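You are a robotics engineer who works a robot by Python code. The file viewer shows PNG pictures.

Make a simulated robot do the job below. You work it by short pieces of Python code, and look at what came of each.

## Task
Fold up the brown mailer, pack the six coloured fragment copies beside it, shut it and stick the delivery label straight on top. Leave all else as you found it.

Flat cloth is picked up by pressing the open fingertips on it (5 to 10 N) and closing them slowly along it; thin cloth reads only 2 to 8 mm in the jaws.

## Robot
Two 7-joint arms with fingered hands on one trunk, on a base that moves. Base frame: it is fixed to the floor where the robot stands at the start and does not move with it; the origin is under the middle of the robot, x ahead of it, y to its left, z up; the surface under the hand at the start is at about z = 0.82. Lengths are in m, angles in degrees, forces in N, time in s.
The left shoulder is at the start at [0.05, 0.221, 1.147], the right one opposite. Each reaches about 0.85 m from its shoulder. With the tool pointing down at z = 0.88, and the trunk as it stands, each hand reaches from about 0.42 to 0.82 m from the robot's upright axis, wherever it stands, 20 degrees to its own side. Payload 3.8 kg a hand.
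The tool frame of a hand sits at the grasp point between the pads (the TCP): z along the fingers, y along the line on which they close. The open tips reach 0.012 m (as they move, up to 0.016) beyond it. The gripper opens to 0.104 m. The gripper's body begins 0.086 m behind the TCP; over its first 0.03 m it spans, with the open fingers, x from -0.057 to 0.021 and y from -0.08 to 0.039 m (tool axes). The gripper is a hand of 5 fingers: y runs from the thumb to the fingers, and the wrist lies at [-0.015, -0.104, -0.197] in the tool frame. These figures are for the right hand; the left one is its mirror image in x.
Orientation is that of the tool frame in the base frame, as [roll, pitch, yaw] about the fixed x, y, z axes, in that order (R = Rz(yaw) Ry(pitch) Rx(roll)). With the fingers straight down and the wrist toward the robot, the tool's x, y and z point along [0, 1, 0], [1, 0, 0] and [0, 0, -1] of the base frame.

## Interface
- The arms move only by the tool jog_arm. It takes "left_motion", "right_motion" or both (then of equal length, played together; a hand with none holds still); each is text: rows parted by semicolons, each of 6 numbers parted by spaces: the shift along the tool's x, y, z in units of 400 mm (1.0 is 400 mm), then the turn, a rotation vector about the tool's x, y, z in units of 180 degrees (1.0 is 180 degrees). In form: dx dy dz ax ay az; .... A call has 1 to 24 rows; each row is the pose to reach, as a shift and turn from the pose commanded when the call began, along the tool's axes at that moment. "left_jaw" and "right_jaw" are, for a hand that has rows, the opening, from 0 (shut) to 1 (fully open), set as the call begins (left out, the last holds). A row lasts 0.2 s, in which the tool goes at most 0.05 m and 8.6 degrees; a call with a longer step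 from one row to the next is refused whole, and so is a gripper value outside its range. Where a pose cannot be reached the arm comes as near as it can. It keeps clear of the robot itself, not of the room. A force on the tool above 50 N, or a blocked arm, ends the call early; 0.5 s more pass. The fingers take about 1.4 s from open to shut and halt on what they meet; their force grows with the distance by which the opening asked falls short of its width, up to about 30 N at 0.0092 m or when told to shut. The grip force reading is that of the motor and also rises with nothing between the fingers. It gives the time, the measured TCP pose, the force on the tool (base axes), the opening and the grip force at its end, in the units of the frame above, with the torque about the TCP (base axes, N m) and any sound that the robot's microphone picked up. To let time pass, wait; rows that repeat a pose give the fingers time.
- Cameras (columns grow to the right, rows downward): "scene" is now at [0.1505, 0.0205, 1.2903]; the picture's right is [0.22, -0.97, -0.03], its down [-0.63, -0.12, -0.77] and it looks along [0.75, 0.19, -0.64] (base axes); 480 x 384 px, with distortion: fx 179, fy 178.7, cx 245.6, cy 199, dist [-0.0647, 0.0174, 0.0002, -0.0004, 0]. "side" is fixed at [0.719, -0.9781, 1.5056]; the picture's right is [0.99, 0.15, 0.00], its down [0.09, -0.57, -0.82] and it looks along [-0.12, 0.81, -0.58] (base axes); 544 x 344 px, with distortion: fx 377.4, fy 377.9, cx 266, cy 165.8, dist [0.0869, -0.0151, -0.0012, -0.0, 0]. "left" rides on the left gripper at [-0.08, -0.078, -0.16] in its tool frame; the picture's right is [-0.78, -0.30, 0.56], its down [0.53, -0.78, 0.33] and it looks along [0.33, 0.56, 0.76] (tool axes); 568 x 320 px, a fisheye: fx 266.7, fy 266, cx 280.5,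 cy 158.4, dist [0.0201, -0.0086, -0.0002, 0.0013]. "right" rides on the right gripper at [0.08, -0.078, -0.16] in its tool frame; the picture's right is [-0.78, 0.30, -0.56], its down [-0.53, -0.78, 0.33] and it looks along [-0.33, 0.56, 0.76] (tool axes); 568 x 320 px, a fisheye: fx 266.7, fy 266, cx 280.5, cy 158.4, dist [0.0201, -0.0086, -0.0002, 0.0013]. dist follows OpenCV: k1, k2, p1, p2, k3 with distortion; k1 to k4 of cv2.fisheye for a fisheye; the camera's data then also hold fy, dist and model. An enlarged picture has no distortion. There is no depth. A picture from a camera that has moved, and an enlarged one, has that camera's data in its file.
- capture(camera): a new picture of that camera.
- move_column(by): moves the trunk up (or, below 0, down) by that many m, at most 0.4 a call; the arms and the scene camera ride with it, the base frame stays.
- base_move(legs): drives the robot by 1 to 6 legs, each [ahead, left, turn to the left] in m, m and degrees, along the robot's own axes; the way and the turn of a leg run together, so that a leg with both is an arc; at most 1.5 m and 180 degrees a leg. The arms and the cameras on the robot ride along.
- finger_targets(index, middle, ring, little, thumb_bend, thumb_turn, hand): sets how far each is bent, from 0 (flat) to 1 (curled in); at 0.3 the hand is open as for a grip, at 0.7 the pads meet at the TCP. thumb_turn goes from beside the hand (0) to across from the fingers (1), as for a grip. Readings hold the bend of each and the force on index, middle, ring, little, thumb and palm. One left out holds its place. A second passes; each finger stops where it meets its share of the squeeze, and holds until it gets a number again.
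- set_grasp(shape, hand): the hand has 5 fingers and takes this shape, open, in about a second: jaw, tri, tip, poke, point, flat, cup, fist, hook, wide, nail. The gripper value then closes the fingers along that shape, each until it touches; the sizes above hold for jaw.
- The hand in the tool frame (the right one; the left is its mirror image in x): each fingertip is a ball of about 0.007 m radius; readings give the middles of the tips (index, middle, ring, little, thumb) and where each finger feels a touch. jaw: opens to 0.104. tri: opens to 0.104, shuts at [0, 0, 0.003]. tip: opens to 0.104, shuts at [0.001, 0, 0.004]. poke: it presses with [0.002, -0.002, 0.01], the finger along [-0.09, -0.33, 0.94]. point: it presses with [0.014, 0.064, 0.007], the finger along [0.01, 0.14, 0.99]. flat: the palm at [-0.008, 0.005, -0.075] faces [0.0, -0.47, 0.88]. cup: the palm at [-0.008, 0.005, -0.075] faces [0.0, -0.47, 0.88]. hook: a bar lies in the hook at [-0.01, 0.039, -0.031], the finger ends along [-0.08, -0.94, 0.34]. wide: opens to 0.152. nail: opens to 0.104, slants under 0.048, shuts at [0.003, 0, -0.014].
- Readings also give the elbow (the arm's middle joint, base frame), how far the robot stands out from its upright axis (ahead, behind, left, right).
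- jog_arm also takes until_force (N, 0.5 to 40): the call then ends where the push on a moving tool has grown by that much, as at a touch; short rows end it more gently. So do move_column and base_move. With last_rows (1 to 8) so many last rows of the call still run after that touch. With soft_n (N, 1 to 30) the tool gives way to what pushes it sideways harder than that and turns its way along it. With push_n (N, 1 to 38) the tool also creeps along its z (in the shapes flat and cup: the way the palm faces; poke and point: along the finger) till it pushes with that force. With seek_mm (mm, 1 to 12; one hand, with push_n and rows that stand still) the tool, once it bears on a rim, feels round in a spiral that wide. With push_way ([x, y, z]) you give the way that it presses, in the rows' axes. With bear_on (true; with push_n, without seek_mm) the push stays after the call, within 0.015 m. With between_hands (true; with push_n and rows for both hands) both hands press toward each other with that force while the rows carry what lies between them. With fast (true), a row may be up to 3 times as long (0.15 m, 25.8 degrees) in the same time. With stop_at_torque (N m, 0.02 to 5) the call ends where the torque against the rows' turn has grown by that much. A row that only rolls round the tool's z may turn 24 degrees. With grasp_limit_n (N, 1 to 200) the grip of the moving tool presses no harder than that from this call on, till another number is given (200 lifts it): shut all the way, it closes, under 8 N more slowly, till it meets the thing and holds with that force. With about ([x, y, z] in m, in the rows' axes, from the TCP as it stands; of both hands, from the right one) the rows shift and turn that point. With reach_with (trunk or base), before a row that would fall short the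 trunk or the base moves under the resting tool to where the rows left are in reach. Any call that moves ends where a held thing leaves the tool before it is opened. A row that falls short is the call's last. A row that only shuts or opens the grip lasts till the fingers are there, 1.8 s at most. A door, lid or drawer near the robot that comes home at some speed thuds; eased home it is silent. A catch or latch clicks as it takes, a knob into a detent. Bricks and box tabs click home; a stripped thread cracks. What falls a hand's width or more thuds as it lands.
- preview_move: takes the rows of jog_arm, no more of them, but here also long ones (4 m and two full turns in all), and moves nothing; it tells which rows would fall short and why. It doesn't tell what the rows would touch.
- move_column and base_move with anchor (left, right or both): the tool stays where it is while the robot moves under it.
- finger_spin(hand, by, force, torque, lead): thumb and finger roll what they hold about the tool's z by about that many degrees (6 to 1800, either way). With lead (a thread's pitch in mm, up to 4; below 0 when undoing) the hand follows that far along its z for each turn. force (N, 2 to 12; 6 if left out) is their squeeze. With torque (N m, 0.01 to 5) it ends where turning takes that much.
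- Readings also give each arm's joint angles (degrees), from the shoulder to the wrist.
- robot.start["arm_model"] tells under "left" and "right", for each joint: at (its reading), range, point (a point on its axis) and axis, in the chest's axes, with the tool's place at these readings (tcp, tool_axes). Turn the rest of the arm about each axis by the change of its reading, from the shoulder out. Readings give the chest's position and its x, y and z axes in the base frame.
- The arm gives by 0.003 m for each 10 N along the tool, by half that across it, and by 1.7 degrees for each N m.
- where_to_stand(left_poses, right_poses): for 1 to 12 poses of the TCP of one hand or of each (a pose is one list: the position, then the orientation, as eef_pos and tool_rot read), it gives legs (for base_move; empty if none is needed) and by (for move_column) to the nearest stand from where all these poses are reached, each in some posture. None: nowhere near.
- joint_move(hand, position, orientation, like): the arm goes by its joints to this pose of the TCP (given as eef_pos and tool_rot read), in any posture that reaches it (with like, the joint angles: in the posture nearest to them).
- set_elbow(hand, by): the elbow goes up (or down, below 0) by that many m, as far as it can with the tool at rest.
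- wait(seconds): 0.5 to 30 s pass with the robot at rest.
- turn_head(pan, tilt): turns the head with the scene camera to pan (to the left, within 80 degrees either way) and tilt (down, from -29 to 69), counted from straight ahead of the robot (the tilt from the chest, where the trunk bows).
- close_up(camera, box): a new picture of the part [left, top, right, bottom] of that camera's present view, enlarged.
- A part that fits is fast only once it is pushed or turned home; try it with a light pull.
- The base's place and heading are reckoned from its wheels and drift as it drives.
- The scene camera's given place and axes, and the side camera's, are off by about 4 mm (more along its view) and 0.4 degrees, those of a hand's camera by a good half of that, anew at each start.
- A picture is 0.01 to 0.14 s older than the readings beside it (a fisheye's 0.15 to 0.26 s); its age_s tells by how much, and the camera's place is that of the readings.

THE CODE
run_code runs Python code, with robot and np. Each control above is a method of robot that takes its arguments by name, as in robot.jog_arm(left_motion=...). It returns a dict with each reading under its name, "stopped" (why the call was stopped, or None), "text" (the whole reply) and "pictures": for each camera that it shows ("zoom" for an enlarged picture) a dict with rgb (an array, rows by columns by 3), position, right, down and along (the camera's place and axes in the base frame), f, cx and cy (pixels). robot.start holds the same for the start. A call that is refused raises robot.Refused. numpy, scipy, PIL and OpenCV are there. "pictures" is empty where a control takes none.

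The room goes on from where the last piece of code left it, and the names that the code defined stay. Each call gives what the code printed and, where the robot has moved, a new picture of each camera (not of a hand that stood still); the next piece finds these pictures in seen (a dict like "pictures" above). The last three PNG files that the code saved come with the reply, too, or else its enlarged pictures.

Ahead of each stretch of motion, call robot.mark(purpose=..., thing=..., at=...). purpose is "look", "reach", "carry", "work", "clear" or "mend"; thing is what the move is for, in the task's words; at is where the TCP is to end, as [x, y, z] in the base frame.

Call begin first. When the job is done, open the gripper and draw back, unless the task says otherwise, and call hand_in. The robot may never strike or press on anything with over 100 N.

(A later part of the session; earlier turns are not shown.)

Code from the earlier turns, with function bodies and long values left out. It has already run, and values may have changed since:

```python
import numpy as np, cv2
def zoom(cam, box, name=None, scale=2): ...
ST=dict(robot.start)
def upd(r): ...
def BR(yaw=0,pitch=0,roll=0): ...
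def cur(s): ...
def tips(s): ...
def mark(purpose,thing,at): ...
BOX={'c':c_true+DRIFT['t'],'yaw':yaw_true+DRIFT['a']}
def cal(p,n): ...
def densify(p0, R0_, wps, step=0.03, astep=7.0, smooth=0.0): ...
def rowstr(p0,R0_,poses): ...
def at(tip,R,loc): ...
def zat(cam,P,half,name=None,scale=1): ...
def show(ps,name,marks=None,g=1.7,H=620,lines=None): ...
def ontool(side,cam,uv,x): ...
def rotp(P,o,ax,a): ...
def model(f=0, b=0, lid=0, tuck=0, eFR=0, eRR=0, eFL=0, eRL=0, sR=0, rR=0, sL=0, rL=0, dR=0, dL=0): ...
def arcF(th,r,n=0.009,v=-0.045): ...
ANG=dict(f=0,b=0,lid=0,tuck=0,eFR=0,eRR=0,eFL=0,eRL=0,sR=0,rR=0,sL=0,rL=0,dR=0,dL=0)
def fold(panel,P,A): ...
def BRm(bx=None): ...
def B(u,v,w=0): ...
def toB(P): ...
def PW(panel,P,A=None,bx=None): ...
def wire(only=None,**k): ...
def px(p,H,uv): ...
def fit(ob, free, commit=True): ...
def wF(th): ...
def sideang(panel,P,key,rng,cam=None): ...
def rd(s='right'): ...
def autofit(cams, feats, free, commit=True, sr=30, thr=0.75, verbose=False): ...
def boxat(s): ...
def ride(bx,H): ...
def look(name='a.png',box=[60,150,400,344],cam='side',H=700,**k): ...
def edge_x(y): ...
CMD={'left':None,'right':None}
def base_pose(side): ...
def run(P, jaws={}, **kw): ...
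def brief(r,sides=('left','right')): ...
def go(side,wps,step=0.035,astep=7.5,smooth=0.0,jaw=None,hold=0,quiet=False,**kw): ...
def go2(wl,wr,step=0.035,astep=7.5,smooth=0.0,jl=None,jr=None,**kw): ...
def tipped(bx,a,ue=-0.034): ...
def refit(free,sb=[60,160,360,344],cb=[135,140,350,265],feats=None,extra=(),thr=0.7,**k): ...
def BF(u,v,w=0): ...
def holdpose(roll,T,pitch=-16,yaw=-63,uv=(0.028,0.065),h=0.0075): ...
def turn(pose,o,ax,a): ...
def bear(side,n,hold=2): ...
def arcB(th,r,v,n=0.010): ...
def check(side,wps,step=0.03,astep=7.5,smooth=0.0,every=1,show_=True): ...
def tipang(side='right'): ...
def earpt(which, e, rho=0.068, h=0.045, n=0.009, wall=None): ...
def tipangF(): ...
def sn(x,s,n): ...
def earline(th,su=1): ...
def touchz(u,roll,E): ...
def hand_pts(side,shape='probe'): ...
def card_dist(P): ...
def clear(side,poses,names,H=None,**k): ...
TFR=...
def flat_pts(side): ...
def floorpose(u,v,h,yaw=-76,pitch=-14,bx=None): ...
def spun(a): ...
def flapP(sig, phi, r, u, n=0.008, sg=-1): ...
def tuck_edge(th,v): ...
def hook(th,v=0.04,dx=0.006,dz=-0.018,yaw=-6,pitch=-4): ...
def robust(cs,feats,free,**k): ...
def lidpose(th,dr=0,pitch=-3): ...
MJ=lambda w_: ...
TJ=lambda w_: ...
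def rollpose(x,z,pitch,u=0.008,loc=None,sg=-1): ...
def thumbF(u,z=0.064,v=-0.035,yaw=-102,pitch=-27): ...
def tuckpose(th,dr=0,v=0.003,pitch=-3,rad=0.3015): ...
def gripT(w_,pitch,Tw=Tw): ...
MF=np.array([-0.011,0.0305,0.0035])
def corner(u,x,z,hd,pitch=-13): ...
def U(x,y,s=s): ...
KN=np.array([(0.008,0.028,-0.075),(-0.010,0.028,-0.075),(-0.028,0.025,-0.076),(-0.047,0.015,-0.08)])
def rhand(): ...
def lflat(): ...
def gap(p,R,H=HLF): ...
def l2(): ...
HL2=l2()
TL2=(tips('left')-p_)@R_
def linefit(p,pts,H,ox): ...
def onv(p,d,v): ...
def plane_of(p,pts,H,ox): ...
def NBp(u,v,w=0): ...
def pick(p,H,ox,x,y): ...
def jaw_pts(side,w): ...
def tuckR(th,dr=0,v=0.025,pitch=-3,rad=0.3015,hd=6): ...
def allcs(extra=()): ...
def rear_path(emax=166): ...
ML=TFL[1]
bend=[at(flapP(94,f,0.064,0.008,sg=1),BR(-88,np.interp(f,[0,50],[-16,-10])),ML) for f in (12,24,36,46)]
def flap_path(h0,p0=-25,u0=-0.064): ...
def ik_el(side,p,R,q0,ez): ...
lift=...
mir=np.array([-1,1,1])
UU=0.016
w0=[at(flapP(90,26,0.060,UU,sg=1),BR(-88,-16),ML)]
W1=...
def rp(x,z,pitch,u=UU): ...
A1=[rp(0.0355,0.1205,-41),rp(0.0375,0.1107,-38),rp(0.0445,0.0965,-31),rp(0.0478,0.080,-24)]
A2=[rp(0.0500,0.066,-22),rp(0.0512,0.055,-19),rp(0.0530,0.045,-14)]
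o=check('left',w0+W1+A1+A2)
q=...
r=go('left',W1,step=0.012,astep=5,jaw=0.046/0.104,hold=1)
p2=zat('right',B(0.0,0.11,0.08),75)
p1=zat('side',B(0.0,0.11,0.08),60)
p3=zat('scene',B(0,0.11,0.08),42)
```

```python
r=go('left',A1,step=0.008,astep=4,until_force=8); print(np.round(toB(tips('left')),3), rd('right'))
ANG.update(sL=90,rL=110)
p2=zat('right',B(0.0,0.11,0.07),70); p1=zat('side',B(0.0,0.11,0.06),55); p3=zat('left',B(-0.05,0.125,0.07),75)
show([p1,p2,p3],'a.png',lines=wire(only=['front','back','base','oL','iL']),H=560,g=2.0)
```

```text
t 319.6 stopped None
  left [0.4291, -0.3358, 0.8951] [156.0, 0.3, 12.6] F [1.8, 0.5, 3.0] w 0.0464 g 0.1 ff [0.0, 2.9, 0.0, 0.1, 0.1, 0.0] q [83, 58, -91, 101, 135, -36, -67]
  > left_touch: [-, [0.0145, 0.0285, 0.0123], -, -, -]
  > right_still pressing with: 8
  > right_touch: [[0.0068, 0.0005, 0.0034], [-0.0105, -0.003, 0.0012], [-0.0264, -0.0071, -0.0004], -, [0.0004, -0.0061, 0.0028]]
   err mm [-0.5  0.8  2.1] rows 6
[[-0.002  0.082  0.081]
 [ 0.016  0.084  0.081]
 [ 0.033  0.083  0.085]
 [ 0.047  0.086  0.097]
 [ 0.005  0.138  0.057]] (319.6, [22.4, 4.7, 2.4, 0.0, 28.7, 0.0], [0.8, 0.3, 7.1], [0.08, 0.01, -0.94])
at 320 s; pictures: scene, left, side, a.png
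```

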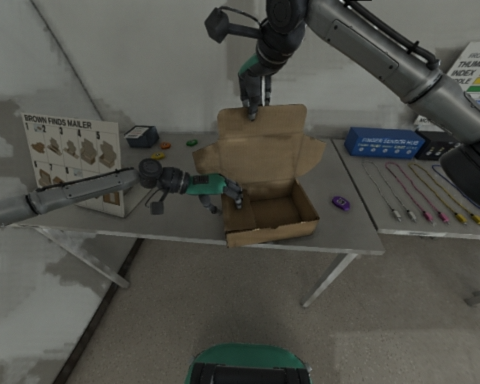

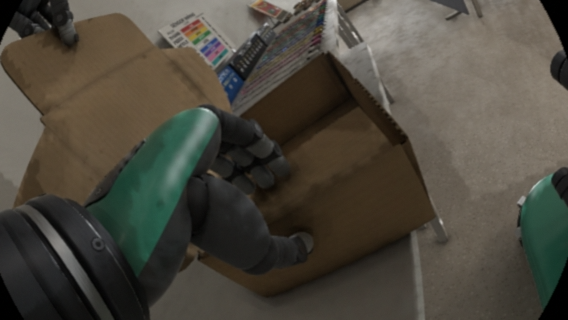

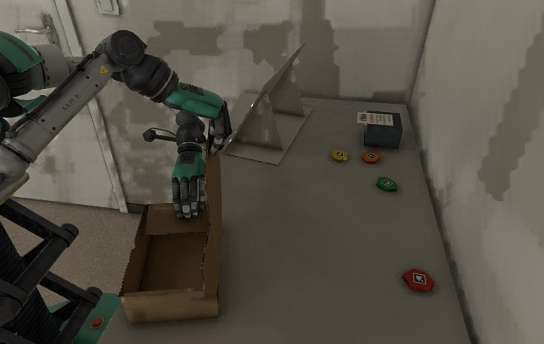

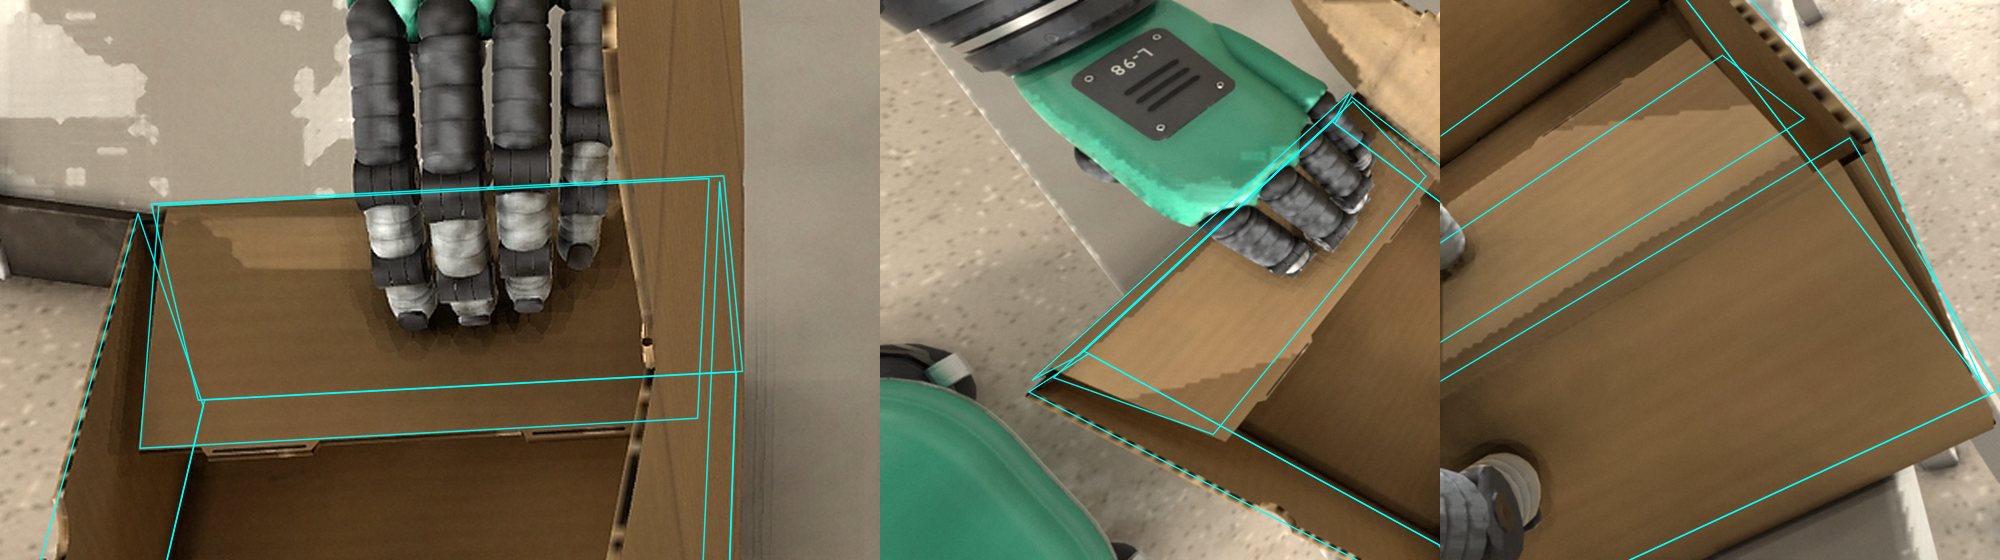

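```python
A2=[rp(0.0490,0.076,-23),rp(0.0500,0.066,-22),rp(0.0512,0.055,-19),rp(0.0530,0.045,-14)]
r=go('left',A2,step=0.006,astep=3,until_force=9); print(np.round(toB(tips('left')),4), rd('right'))
ANG.update(sL=90,rL=140)
p2=zat('right',B(0.0,0.11,0.06),70); p1=zat('side',B(0.0,0.11,0.05),55); p3=zat('left',B(-0.05,0.125,0.06),85)
show([p1,p2,p3],'b.png',lines=wire(only=['front','back','base','oL','iL']),H=560,g=2.0)
```

```text
t 321.3 stopped None
  left [0.4303, -0.3385, 0.8659] [166.2, 0.4, 13.0] F [-1.0, 1.7, 4.4] w 0.0458 g 0.1 ff [0.9, 1.5, 0.0, 0.0, 1.8, 0.0] q [90, 53, -98, 99, 123, -36, -54]
  > left_touch: [[-0.006, 0.0267, 0.0078], [0.0111, 0.0261, 0.0075], -, -, [0.0012, -0.0252, 0.0054]]
  > right_still pressing with: 8
  > right_touch: [[0.0073, -0.0002, 0.0038], [-0.0097, -0.0029, 0.0012], [-0.0261, -0.0069, 0.0004], -, [0.0004, -0.0053, 0.0027]]
   err mm [-0.1  2.1  2.7] rows 6
[[0.0001 0.0774 0.0469]
 [0.0163 0.0783 0.0475]
 [0.0334 0.0789 0.0506]
 [0.0481 0.0796 0.0631]
 [0.0062 0.138  0.0338]] (321.3, [22.3, 4.7, 2.4, 0.0, 28.8, 0.0], [1.1, 0.1, 7.3], [0.08, 0.01, -0.94])
at 321 s; pictures: scene, left, side, b.png
```

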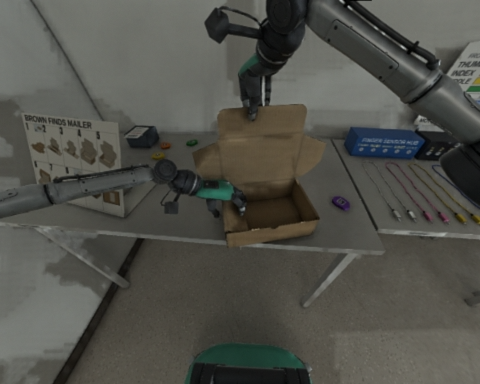

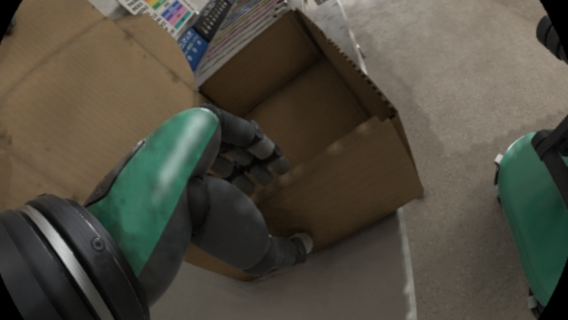

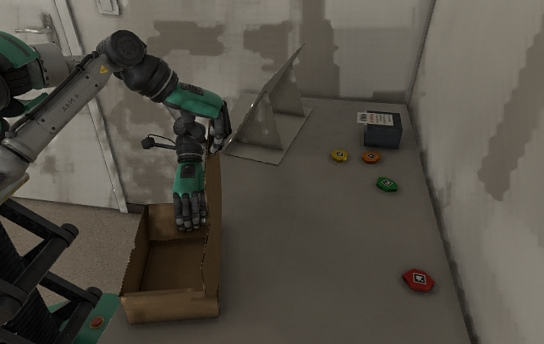

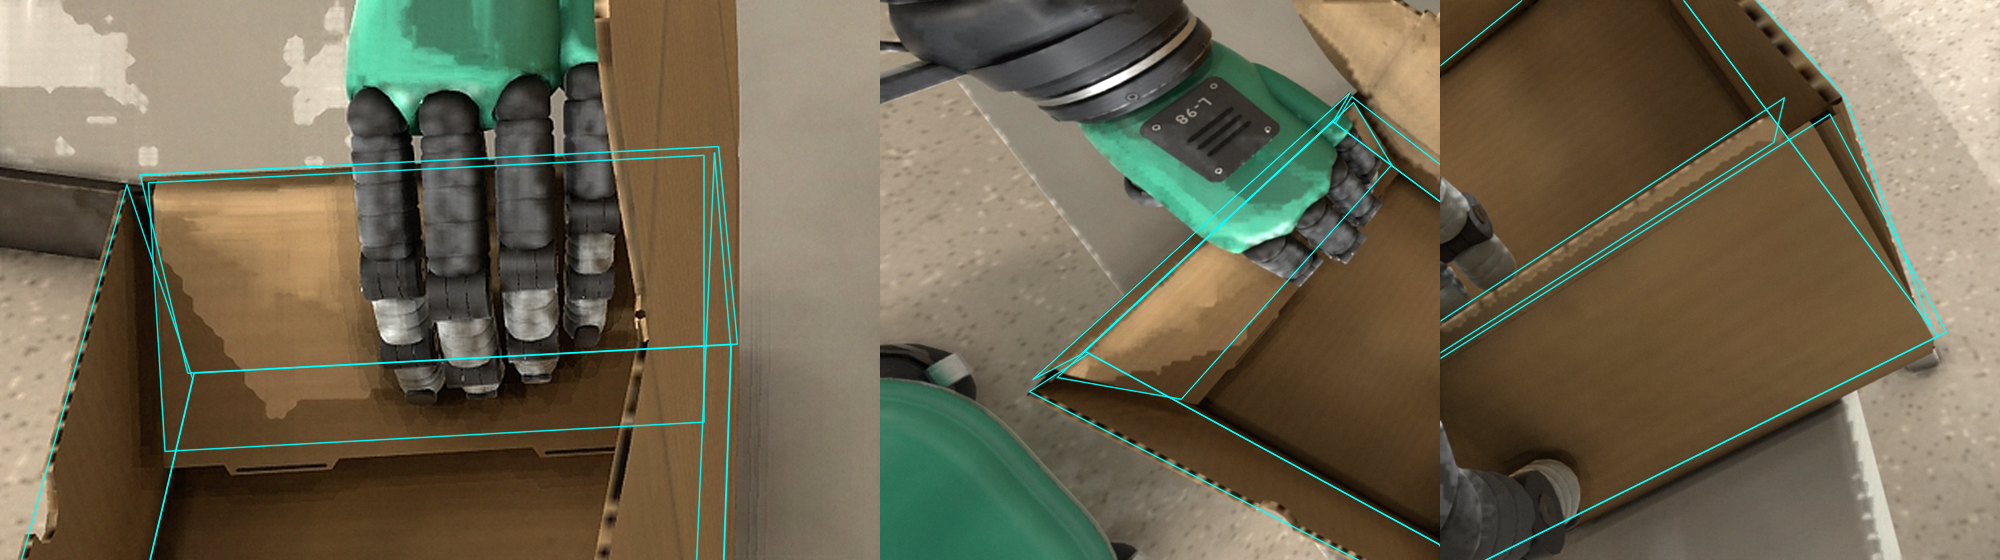

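```python
def thumbpose(w,z,pitch,v=0.1378,u=0.005): return at(B(u,v,z),BR(-90,pitch),TJ(w)*mir)
s1=thumbpose(0.026,0.024,-9); s2=thumbpose(0.006,0.023,-8)
r=go('left',[s1],step=0.005,astep=2,jaw=0.026/0.104,hold=1,until_force=12); print(np.round(toB(tips('left')),4), rd('right'))
p1=zat('side',B(0.0,0.11,0.04),50)
if not r['stopped']:
    r=go('left',[s2],step=0.003,astep=2,jaw=0.0,hold=3); print(np.round(toB(tips('left')),4), rd('right'))
p2=zat('right',B(0.0,0.12,0.04),60); p4=zat('side',B(0.0,0.12,0.04),50); p3=zat('left',B(-0.05,0.125,0.06),85)
show([p1,p4,p2,p3],'a.png',H=480,g=2.0)
```

```text
t 322.8 stopped None
  left [0.4286, -0.3312, 0.8566] [170.7, -0.1, 12.9] F [1.9, -4.6, 6.2] w 0.0263 g 0.0 ff [3.9, 2.1, 0.9, 0.1, 0.0, 0.0] q [94, 52, -103, 100, 120, -37, -50]
  > left_touch: [[-0.006, 0.0157, 0.0038], [0.0104, 0.0145, 0.0039], [0.0267, 0.0118, 0.0012], -, -]
  > right_still pressing with: 8
  > right_touch: [[0.0054, -0.0025, 0.0036], [-0.0099, -0.0035, 0.0018], [-0.0277, -0.005, -0.0003], -, [-0.0008, -0.0065, 0.0026]]
   err mm [ 0.6 -1.8  4.2] rows 5
[[-0.0002  0.0943  0.0338]
 [ 0.0158  0.0962  0.0343]
 [ 0.0325  0.0999  0.0369]
 [ 0.048   0.1     0.0492]
 [ 0.0066  0.1318  0.0298]] (322.8, [20.3, 5.2, 5.5, 0.1, 30.4, 0.0], [-1.1, 2.4, 6.6], [0.08, 0.01, -0.94])
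t 324.7 stopped None
  left [0.4262, -0.3206, 0.8551] [171.7, -0.1, 12.2] F [1.3, -4.4, 5.3] w 0.0186 g 30.1 ff [14.4, 7.8, 3.8, 0.7, 20.1, 0.0] q [94, 52, -104, 100, 119, -38, -50]
  > left_mean force: [3.03, -7.08, 6.15]
  > left_touch: [[-0.0056, 0.0175, 0.004], [0.0106, 0.0155, 0.0024], [0.0274, 0.0144, 0.0], [0.0422, 0.0121, -0.0133], [0.0002, 0.0005, 0.0018]]
  > right_mean force: [-1.54, 5.33, 6.23]
  > right_still pressing with: 8
  > right_touch: [[0.0056, -0.0022, 0.0041], [-0.01, -0.0029, 0.002], [-0.0286, -0.0049, -0.0002], -, [-0.0001, -0.0059, 0.0031]]
   err mm [ 0.4 -0.8  5.5] rows 7
[[-0.0013  0.1055  0.0328]
 [ 0.0166  0.1056  0.0326]
 [ 0.033   0.108   0.0351]
 [ 0.0476  0.1111  0.0487]
 [ 0.0046  0.1303  0.0311]] (324.7, [19.7, 5.0, 4.9, 0.1, 29.2, 0.1], [-0.5, 3.6, 6.4], [-1.54, 5.33, 6.23])
at 325 s; pictures: scene, left, side
```

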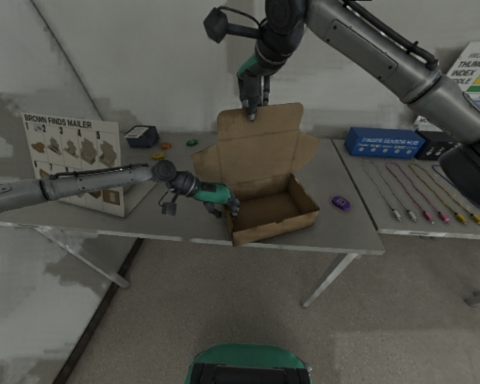

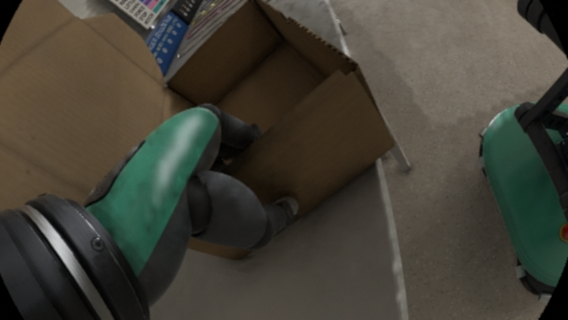

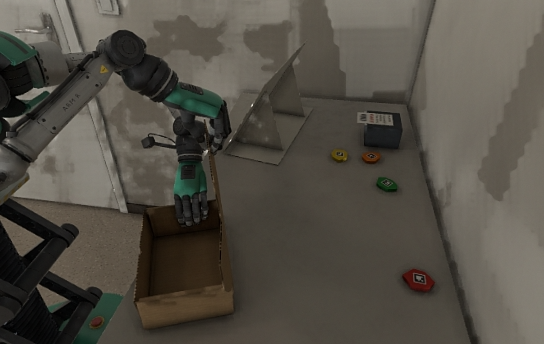

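```python
p2=zat('right',B(0.0,0.12,0.04),65); p4=zat('side',B(0.0,0.12,0.04),50); p3=zat('left',B(-0.05,0.125,0.06),85)
show([p4,p2,p3],'a.png',H=600,g=2.0)
p1=cal(zoom('side',[110,130,260,344]),'side'); p5=cal(zoom('scene',[180,90,340,260]),'scene')
ANG.update(rL=178,eFL=90,eRL=90)
show([p1,p5],'b.png',H=800,lines=wire())
```

```text
at 326 s; pictures: none, as the robot has not moved
```

View /workdir/runs/start0/a.png

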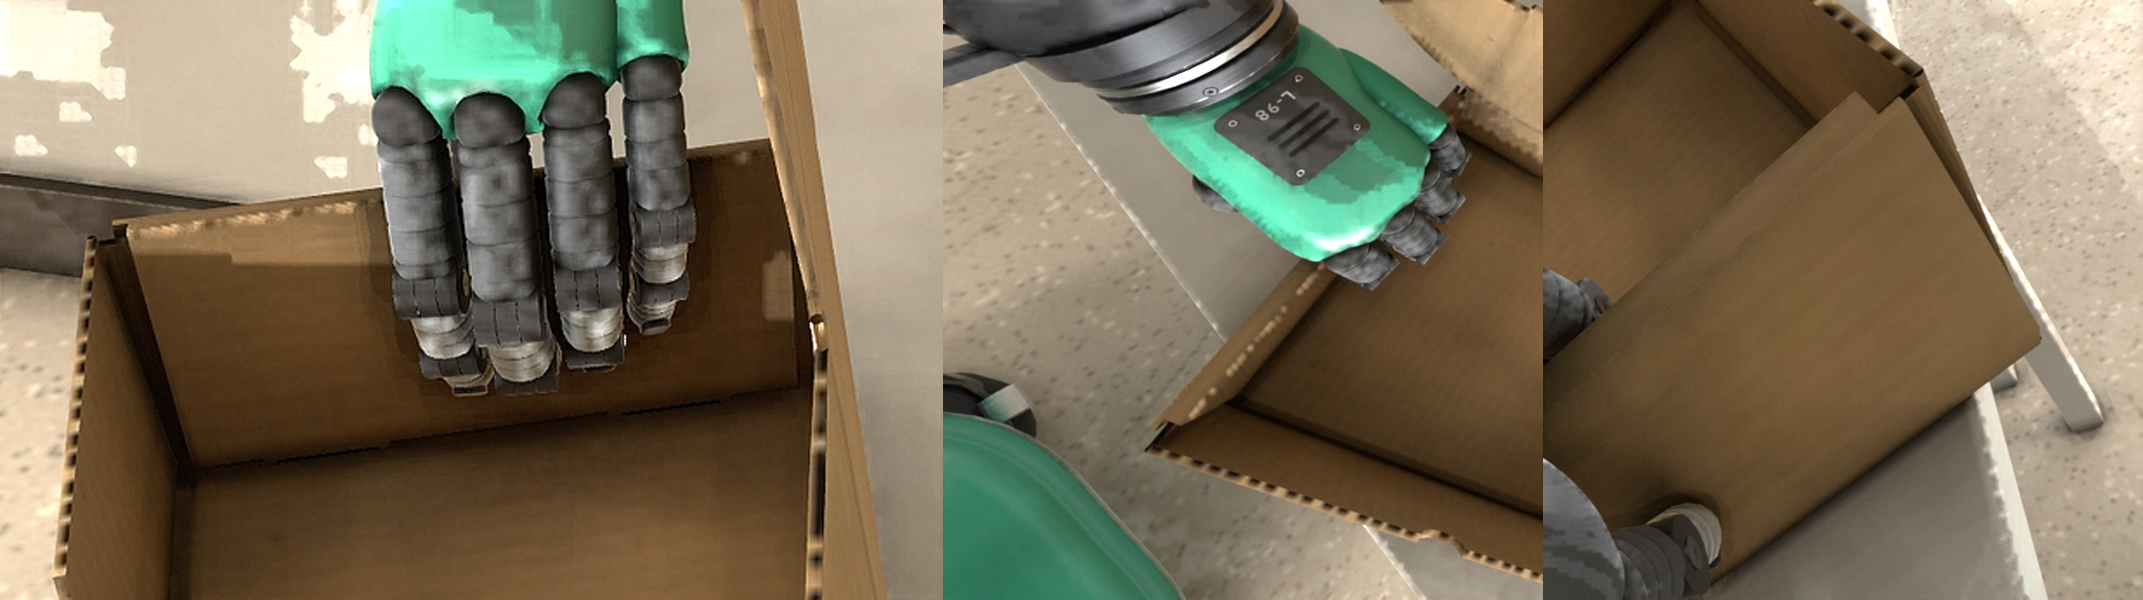

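View /workdir/runs/start0/b.png

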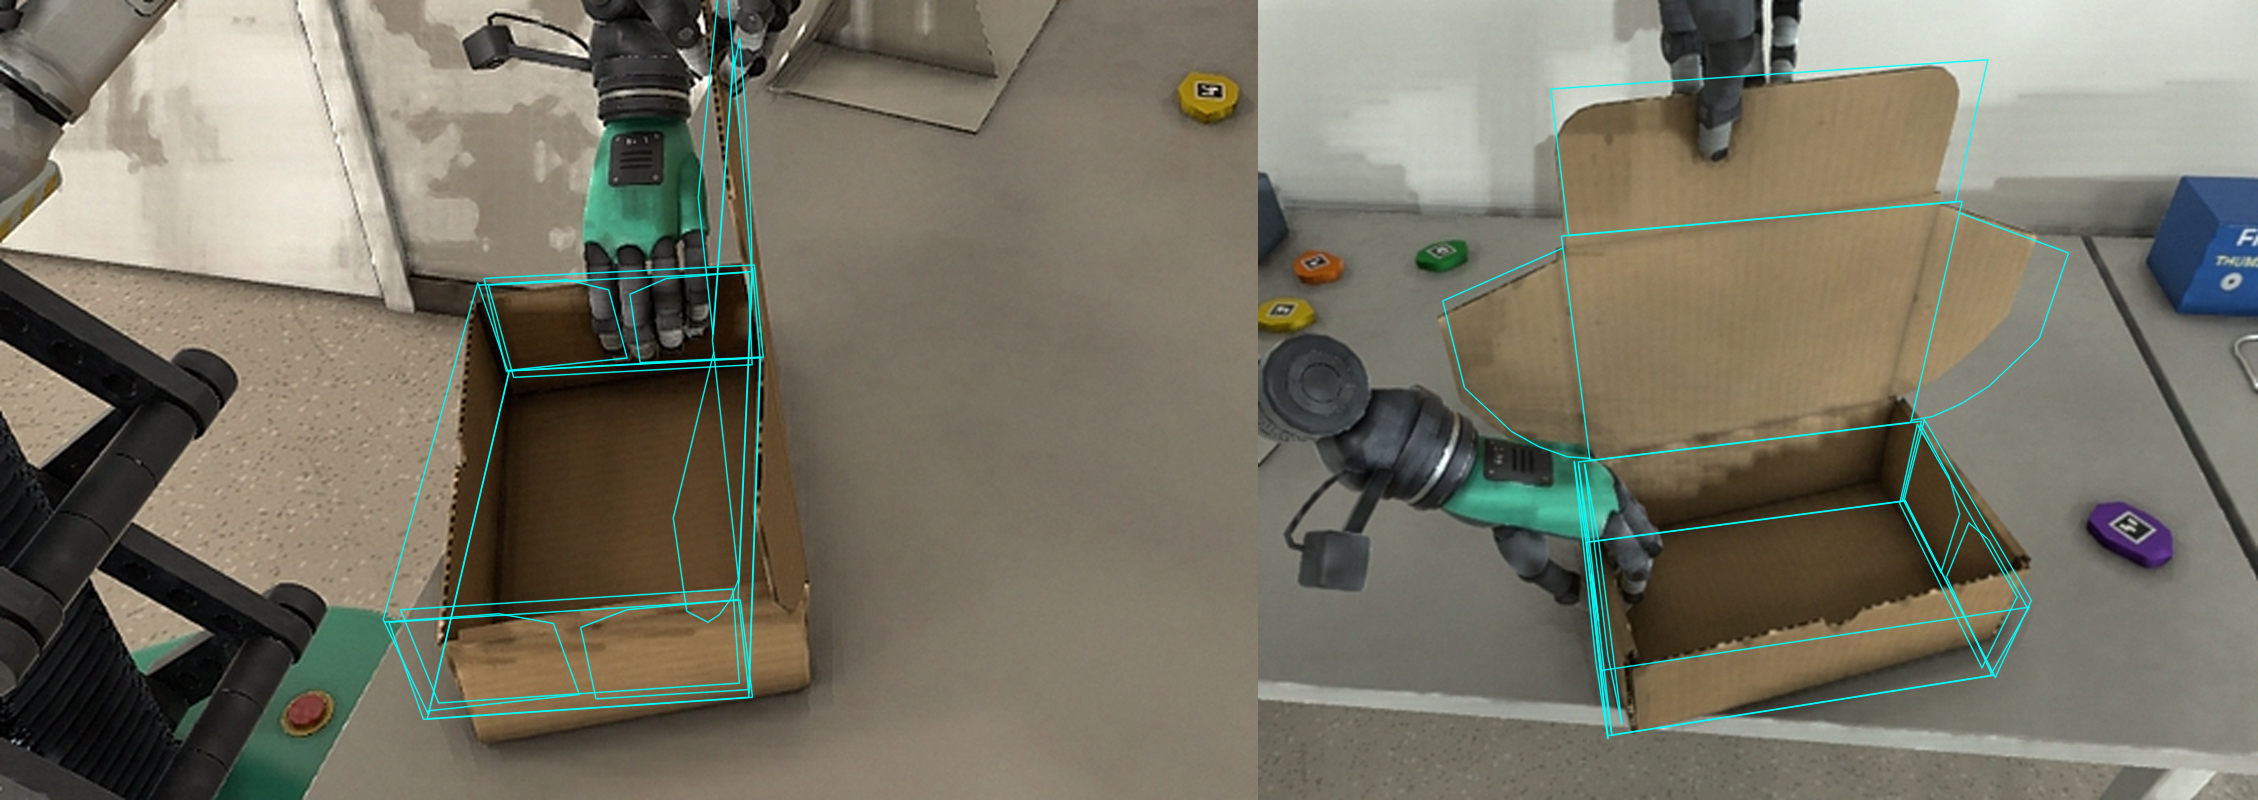

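```python
ob=[(p1,pick(p1,800,0,478,743),'base',(-0.085,-0.130,-0.002)),(p1,pick(p1,800,0,810,687),'base',(0.085,-0.130,-0.002)),(p1,pick(p1,800,0,506,400),'base',(-0.082,0.121,0)),
    (p5,pick(p5,800,1258,1634,730),'base',(-0.085,0.128,-0.002)),(p5,pick(p5,800,1258,1438,319),'dL',(0.3003,0.1904)),(p5,pick(p5,800,1258,1941,193),'lid',(0.3322,-0.1182)),(p5,pick(p5,800,1258,1885,481),'base',(0.083,-0.121,0))]
fit(ob,['x','y','z','yaw','pitch','roll','b'])
show([p1,p5],'a.png',H=700,lines=wire())
print(np.round(toB(tips('left')),4), np.round(toB(cur('right')[0]),4))
```

```text
fit {'c': array([ 0.4651, -0.4493,  0.8218]), 'yaw': 18.89, 'pitch': 0.93, 'roll': -0.57} {'b': 92.7} res [0.5 3.6 2.6 1.9 0.9 2.2 3.7]
[[-0.0046  0.1135  0.0343]
 [ 0.0133  0.1117  0.0343]
 [ 0.0298  0.1122  0.0371]
 [ 0.0444  0.1134  0.051 ]
 [ 0.0041  0.1376  0.033 ]] [0.0737 0.0322 0.3017]
at 326 s; pictures: a.png
```

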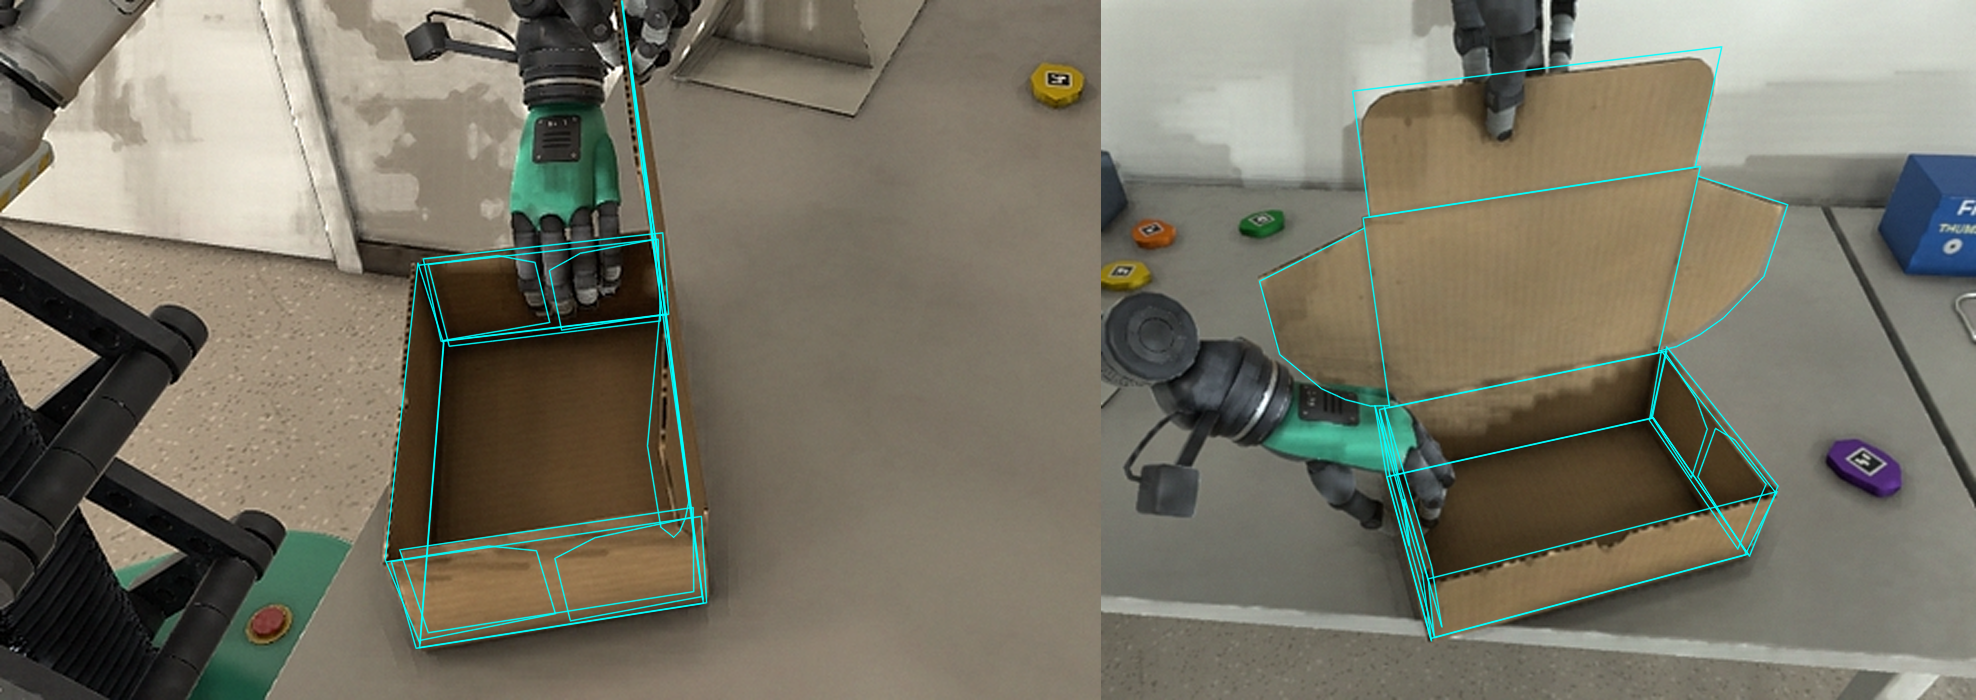

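```python
BOX['pitch']=0; BOX['roll']=0; BOX['c'][2]=0.8222; fit(ob,['x','y','yaw','b'])
def hand_now(side):
    pr_,Rr_=cur(side); T=tips(side); P=[]; m=np.array([1 if side=='right' else -1,1,1])
    for k in range(4):
        a=pr_+Rr_@(KN[k]*m); d=np.linalg.norm(T[k]-a); L=0.095 if k<3 else 0.078
        bulge=np.sqrt(max(L*L-d*d,0))/2
        n=Rr_@np.array([0,1,-0.2]); n-=n@(T[k]-a)/d*(T[k]-a)/d; n/=np.linalg.norm(n)
        for t in np.linspace(0,1,6): P.append((*(a+(T[k]-a)*t+n*bulge*np.sin(np.pi*t)*0.8),0.009))
    for q in [(-0.047,0.015,-0.08,.012),(-0.046,-0.008,-0.095,.014),(-0.042,-0.03,-0.11,.016),(-0.03,-0.05,-0.125,.025),(-0.015,-0.065,-0.14,.035),(-0.015,-0.085,-0.168,.04),(-0.015,-0.104,-0.197,.05),(-0.02,0.0,-0.09,.016),(0.008,0.01,-0.082,.016),(0.008,-0.015,-0.10,.018),(0.0,-0.04,-0.085,.018),(0,-0.04,-0.05,.013),(0.08,-0.078,-0.16,.03)]:
        P.append((*(pr_+Rr_@(np.array(q[:3])*m)),q[3]))
    return np.array(P)
RH=hand_now('left')
HR2=HL2[:-3].copy(); HR2[:,0]*=-1; HR2=np.vstack([HR2,[(*TFR[4],0.009),(0.043,0.025,-0.068,.011),(0.036,-0.005,-0.09,.015)]])
M2=TL2[1]*mir
p_,R_=cur('right'); up=(p_+[0,0,0.05],R_)
wR=[at(B(0.02,0.02,0.30),BR(25,-2),M2),at(B(-0.040,0.07,0.19),BR(55,6),M2),at(B(-0.044,0.115,0.118),BR(65,8),M2),at(B(-0.044,0.1225,0.103),BR(65,8),M2)]
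ps=densify(*up,wR,0.045,8,0.7); ANG['b']=87
for q in ps: print(gap(*q,H=HR2)[0],end=' ')
print(); clear('right',ps,['lid','back','dL','dR','tuck','front','oR'],H=HR2)
o=check('right',[up]+wR+[at(B(-0.044,0.1225,0.06),BR(65,8),M2)],step=0.045); print(np.round([x[0] for x in o[::3]]))
```

```text
fit {'c': array([ 0.4645, -0.4486,  0.8222]), 'yaw': 19.13, 'pitch': 0.0, 'roll': 0.0} {'b': 92.1} res [1.2 2.8 2.4 2.2 1.1 3.5 4.8]
0.2 0.19 0.189 0.185 0.16 0.133 0.105 0.074 0.037 0.02 
  tip [0.128 0.05  0.36 ] box 0.038(0) card 0.359(0) table 0.353(1)
  tip [0.087 0.045 0.341] box 0.009(1) card 0.374(0) table 0.334(1)
  tip [0.044 0.04  0.323] box 0.029(1) card 0.394(0) table 0.315(1)
  tip [0.008 0.038 0.303] box 0.064(1) card 0.413(0) table 0.295(1)
  tip [-0.013  0.047  0.276] box 0.081(1) card 0.413(1) table 0.268(1)
  tip [-0.029  0.058  0.248] box 0.094(1) card 0.410(1) table 0.240(1)
  tip [-0.047  0.067  0.22 ] box 0.109(1) card 0.408(1) table 0.212(1)
  tip [-0.061  0.08   0.189] box 0.104(0) card 0.403(1) table 0.180(1)
  tip [-0.066  0.101  0.15 ] box 0.065(0) card 0.386(1) table 0.140(1)
  tip [-0.068  0.123  0.109] box 0.028(0) card 0.366(1) table 0.099(1)
right 13 rows; max err 0.0 0.0 qmin [ 70.  18. -68.  79.  66. -85. -22.] qmax [104.  50. -55. 117.  92. -72.  33.]
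  preview: every row is in reach | right fingertips at the last pose, as now bent (base frame): [[0.356, -0.45, 0.876], [0.372, -0.451, 0.878], [0.39, -0.455, 0.88], [0.403, -0.454, 0.893], [0.361, -0.462, 0.878]]
[[104.  18. -65.  79.  66. -84.  33.]
 [ 95.  38. -58. 106.  77. -85.  27.]
 [ 86.  50. -55. 117.  87. -80.  10.]
 [ 79.  49. -59. 115.  92. -80. -12.]
 [ 70.  42. -68. 111.  82. -72. -22.]]
at 326 s; pictures: scene, side
```

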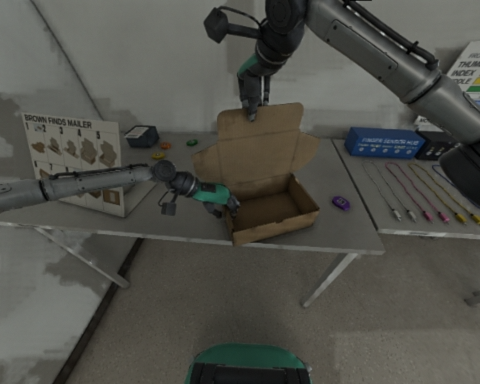

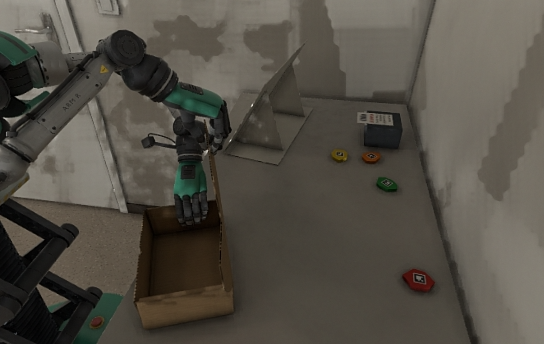

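```python
p_,R_=cur('right'); pc=p_-np.array(ST['right_mean force'])*np.array([0.0002,0.0002,0.0004]); CMD['right']=(pc,R_)
mid=(B(-0.035,0.01,0.335),BR(22,-3))
poses=[(p_,R_)]*3+densify(p_,R_,[(p_+[0,0,0.05],R_,0.03),(B(0.02,0.022,0.355),BR(12,-4)),mid],0.04,8,0.5)
mark('clear','tuck flap of the mailer',mid[0])
r=run({'right':poses},{'right':0.4}); brief(r)
mark('reach','left end wall of the mailer',wR[-1][0])
r=upd(robot.finger_targets(hand='right',index=0.02,middle=0.02,ring=0.95,little=0.95,thumb_bend=0.33,thumb_turn=0.1)); CMD['right']=None
p1=cal(zoom('side',[110,130,260,344]),'side'); p5=cal(zoom('scene',[180,90,340,260]),'scene')
ANG['b']=87
show([p1,p5],'b.png',H=700,lines=wire()); print(rd('left'))
```

```text
t 328.5 stopped None
  left [0.4261, -0.3191, 0.8516] [172.3, 0.2, 12.5] F [-0.5, 0.2, 4.6] w 0.015 g 30.0 ff [12.9, 6.2, 3.6, 0.0, 23.2, 0.0] q [94, 53, -104, 100, 119, -38, -50]
  right [0.4276, -0.4515, 1.1577] [177.0, 0.6, 130.4] F [-0.2, 0.3, -1.0] w 0.042 g 0.1 ff [0.0, 0.0, 0.0, 0.0, 0.0, 0.1] q [98, 36, -55, 104, 80, -88, 25]
  > left_touch: [[-0.007, 0.0152, 0.0019], [0.0099, 0.0129, 0.0021], [0.0257, 0.0106, -0.0021], -, [0.0001, 0.0051, 0.0014]]
(329.8, [12.5, 5.3, 3.7, 0.0, 21.7, 0.0], [0.4, -0.6, 5.5], [-0.4, 0.18, 4.98])
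at 330 s; pictures: scene, right, side, b.png
```

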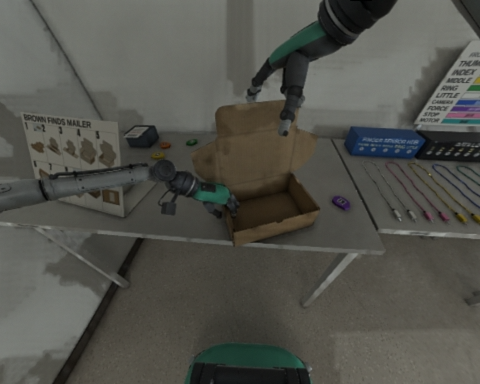

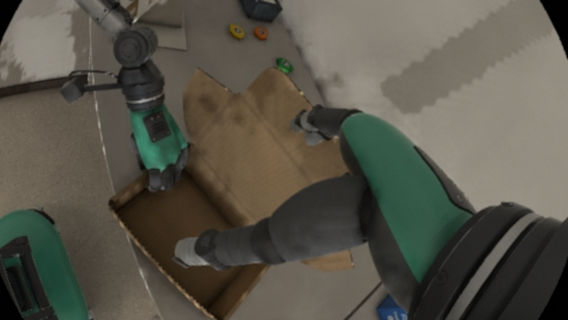

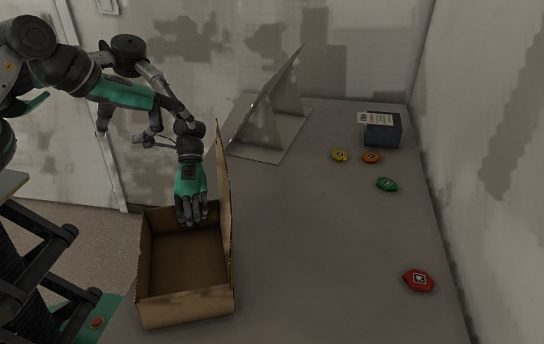

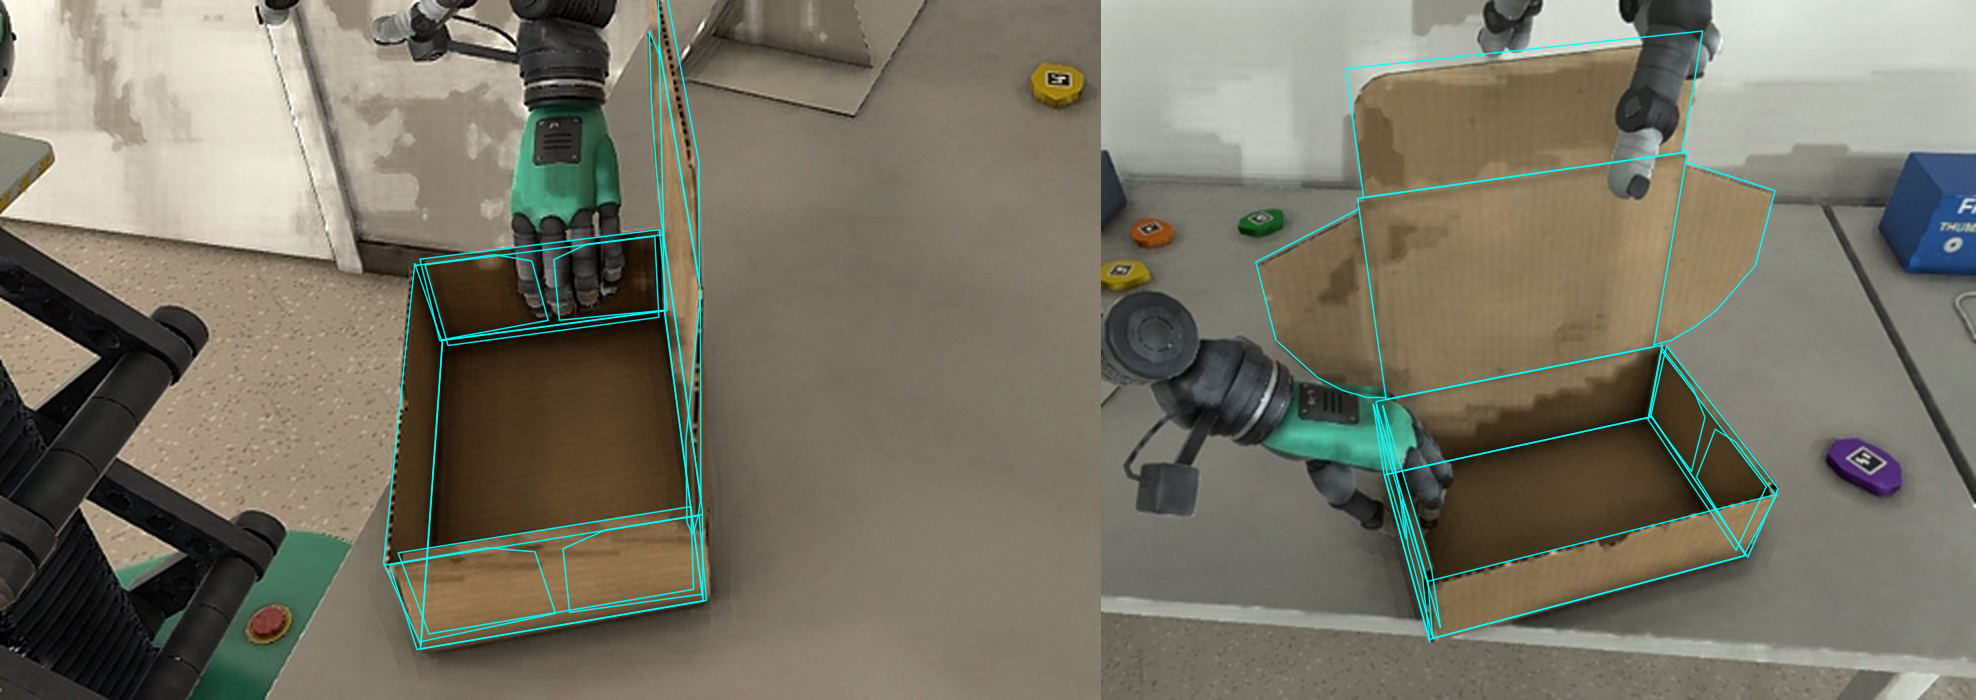

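```python
r=go('right',wR[1:3]+[at(B(-0.044,0.1225,0.107),BR(65,8),M2)],step=0.045,astep=8,smooth=0.7)
print(np.round(toB(tips('right')),4), rd('left'), ST['right_bend'])
pr=zat('right',B(-0.045,0.122,0.085),45); pl=zat('left',B(-0.05,0.125,0.085),50); pt=zat('right',B(-0.04,0.122,0.0),28)
L=[np.array([B(-0.084,v,z),B(0.0,v,z)]) for v,z in((0.129,0.081),(0.122,0.085))]
show([pr,pl,pt],'a.png',H=600,g=2.0,lines=L)
```

```text
t 331.8 stopped None
  right [0.3607, -0.4488, 0.9266] [-172.1, -0.1, 174.3] F [0.3, -0.3, -0.1] w 0.1476 g 0.1 ff [0.0, 0.0, 0.1, 0.1, 0.0, 0.0] q [73, 41, -64, 112, 85, -77, -20]
  > left_touch: [[-0.0085, 0.0138, 0.0028], [0.0098, 0.0117, 0.0031], [0.0256, 0.0112, -0.0021], -, [0.0001, 0.0037, 0.0007]]
   err mm [-0.9  2.5 -0.2] rows 7
[[-0.0675  0.1258  0.1135]
 [-0.0434  0.1249  0.1078]
 [-0.0791  0.0173  0.1597]
 [-0.0703  0.0132  0.1623]
 [-0.2024  0.0573  0.1727]] (331.8, [12.3, 5.4, 4.3, 0.0, 21.6, 0.0], [-0.4, 0.0, 5.5], [-0.4, 0.18, 4.98]) [0.03, 0.02, 0.95, 0.94, 0.32, 0.12]
at 332 s; pictures: scene, right, side, a.png
```

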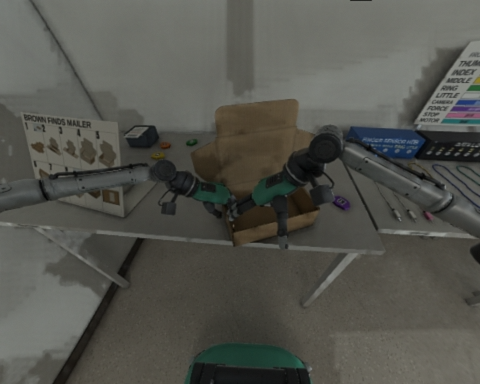

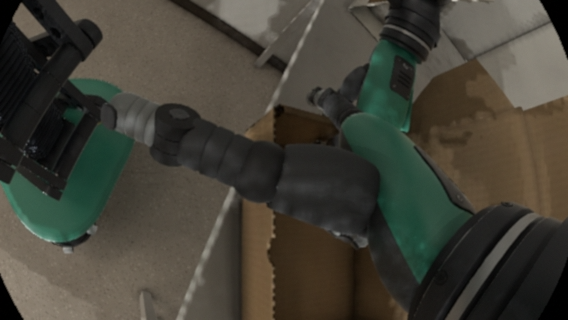

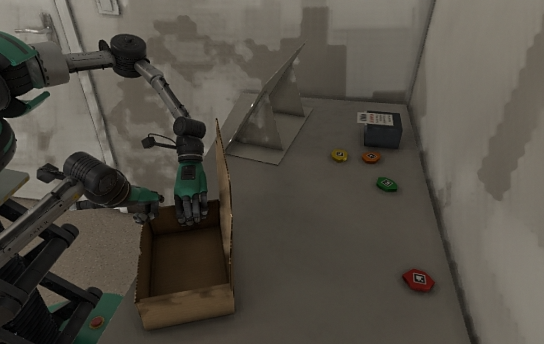

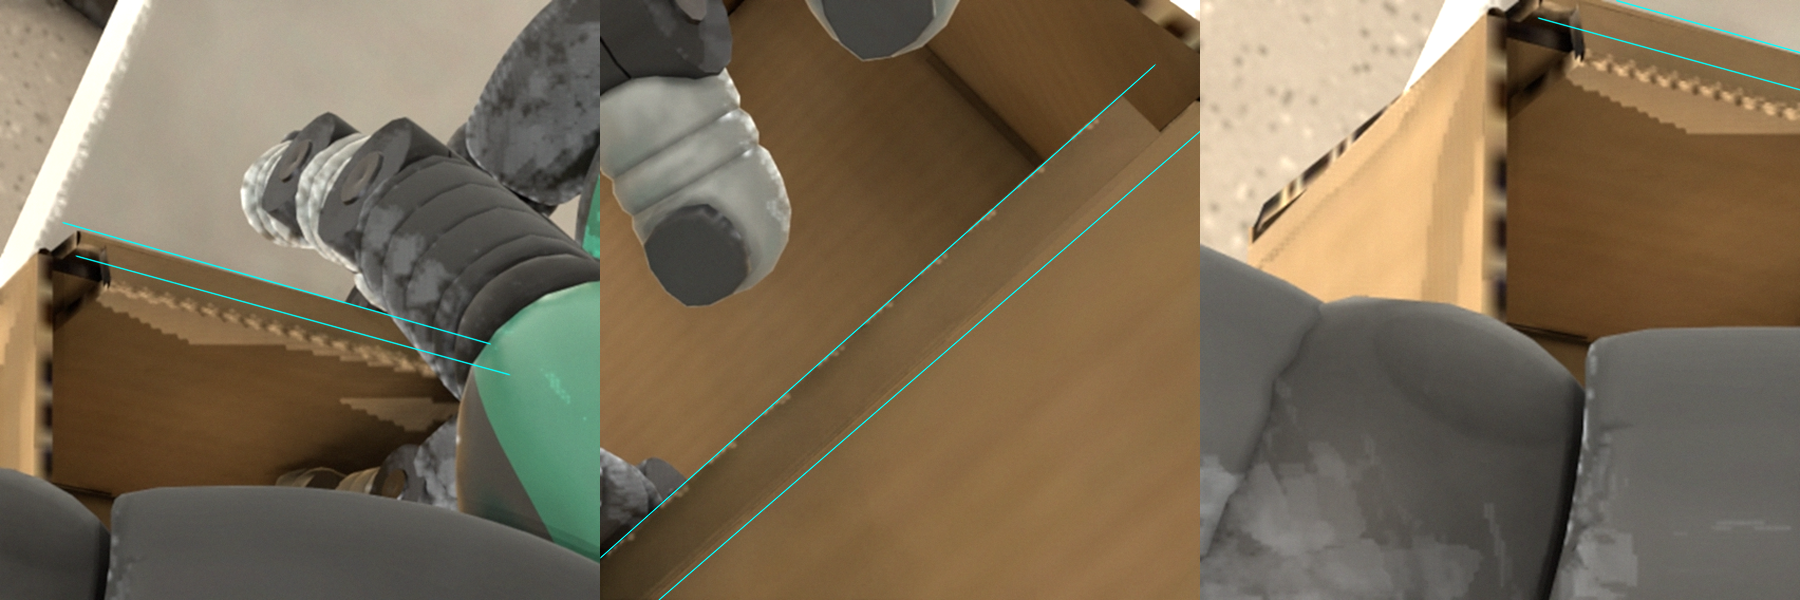

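```python
n1,o1=plane_of(pl,[(1100,122),(630,540)],600,600)
E=[]
for d in linefit(pr,[(112,285),(270,328),(425,370)],600,0):
    t=n1@(o1-pr['position'])/(n1@d); E.append(toB(pr['position']+t*d)); print('inner crease',np.round(E[-1],4))
E=np.array(E); vv=float(np.polyval(np.polyfit(E[:,0],E[:,1],1),-0.055))
p_,R_=cur('right'); TR2=(tips('right')-p_)@R_
Rp=BR(66,8,-10); q=at(B(-0.043,vv+0.0015,0.094),Rp,TR2[1]); print(np.round(toB(q[0]+TR2@q[1].T),4), gap(*q,H=HR2))
```

```text
inner crease [-0.0765  0.1202  0.0828]
inner crease [-0.0479  0.1201  0.0827]
inner crease [-0.0164  0.12    0.0826]
[[-0.0677  0.1224  0.0957]
 [-0.043   0.1216  0.094 ]
 [-0.0856  0.0174  0.1476]
 [-0.0773  0.0136  0.1518]
 [-0.2097  0.0557  0.1378]] (np.float64(0.023), 1, 32)
at 332 s; pictures: none, as the robot has not moved
```

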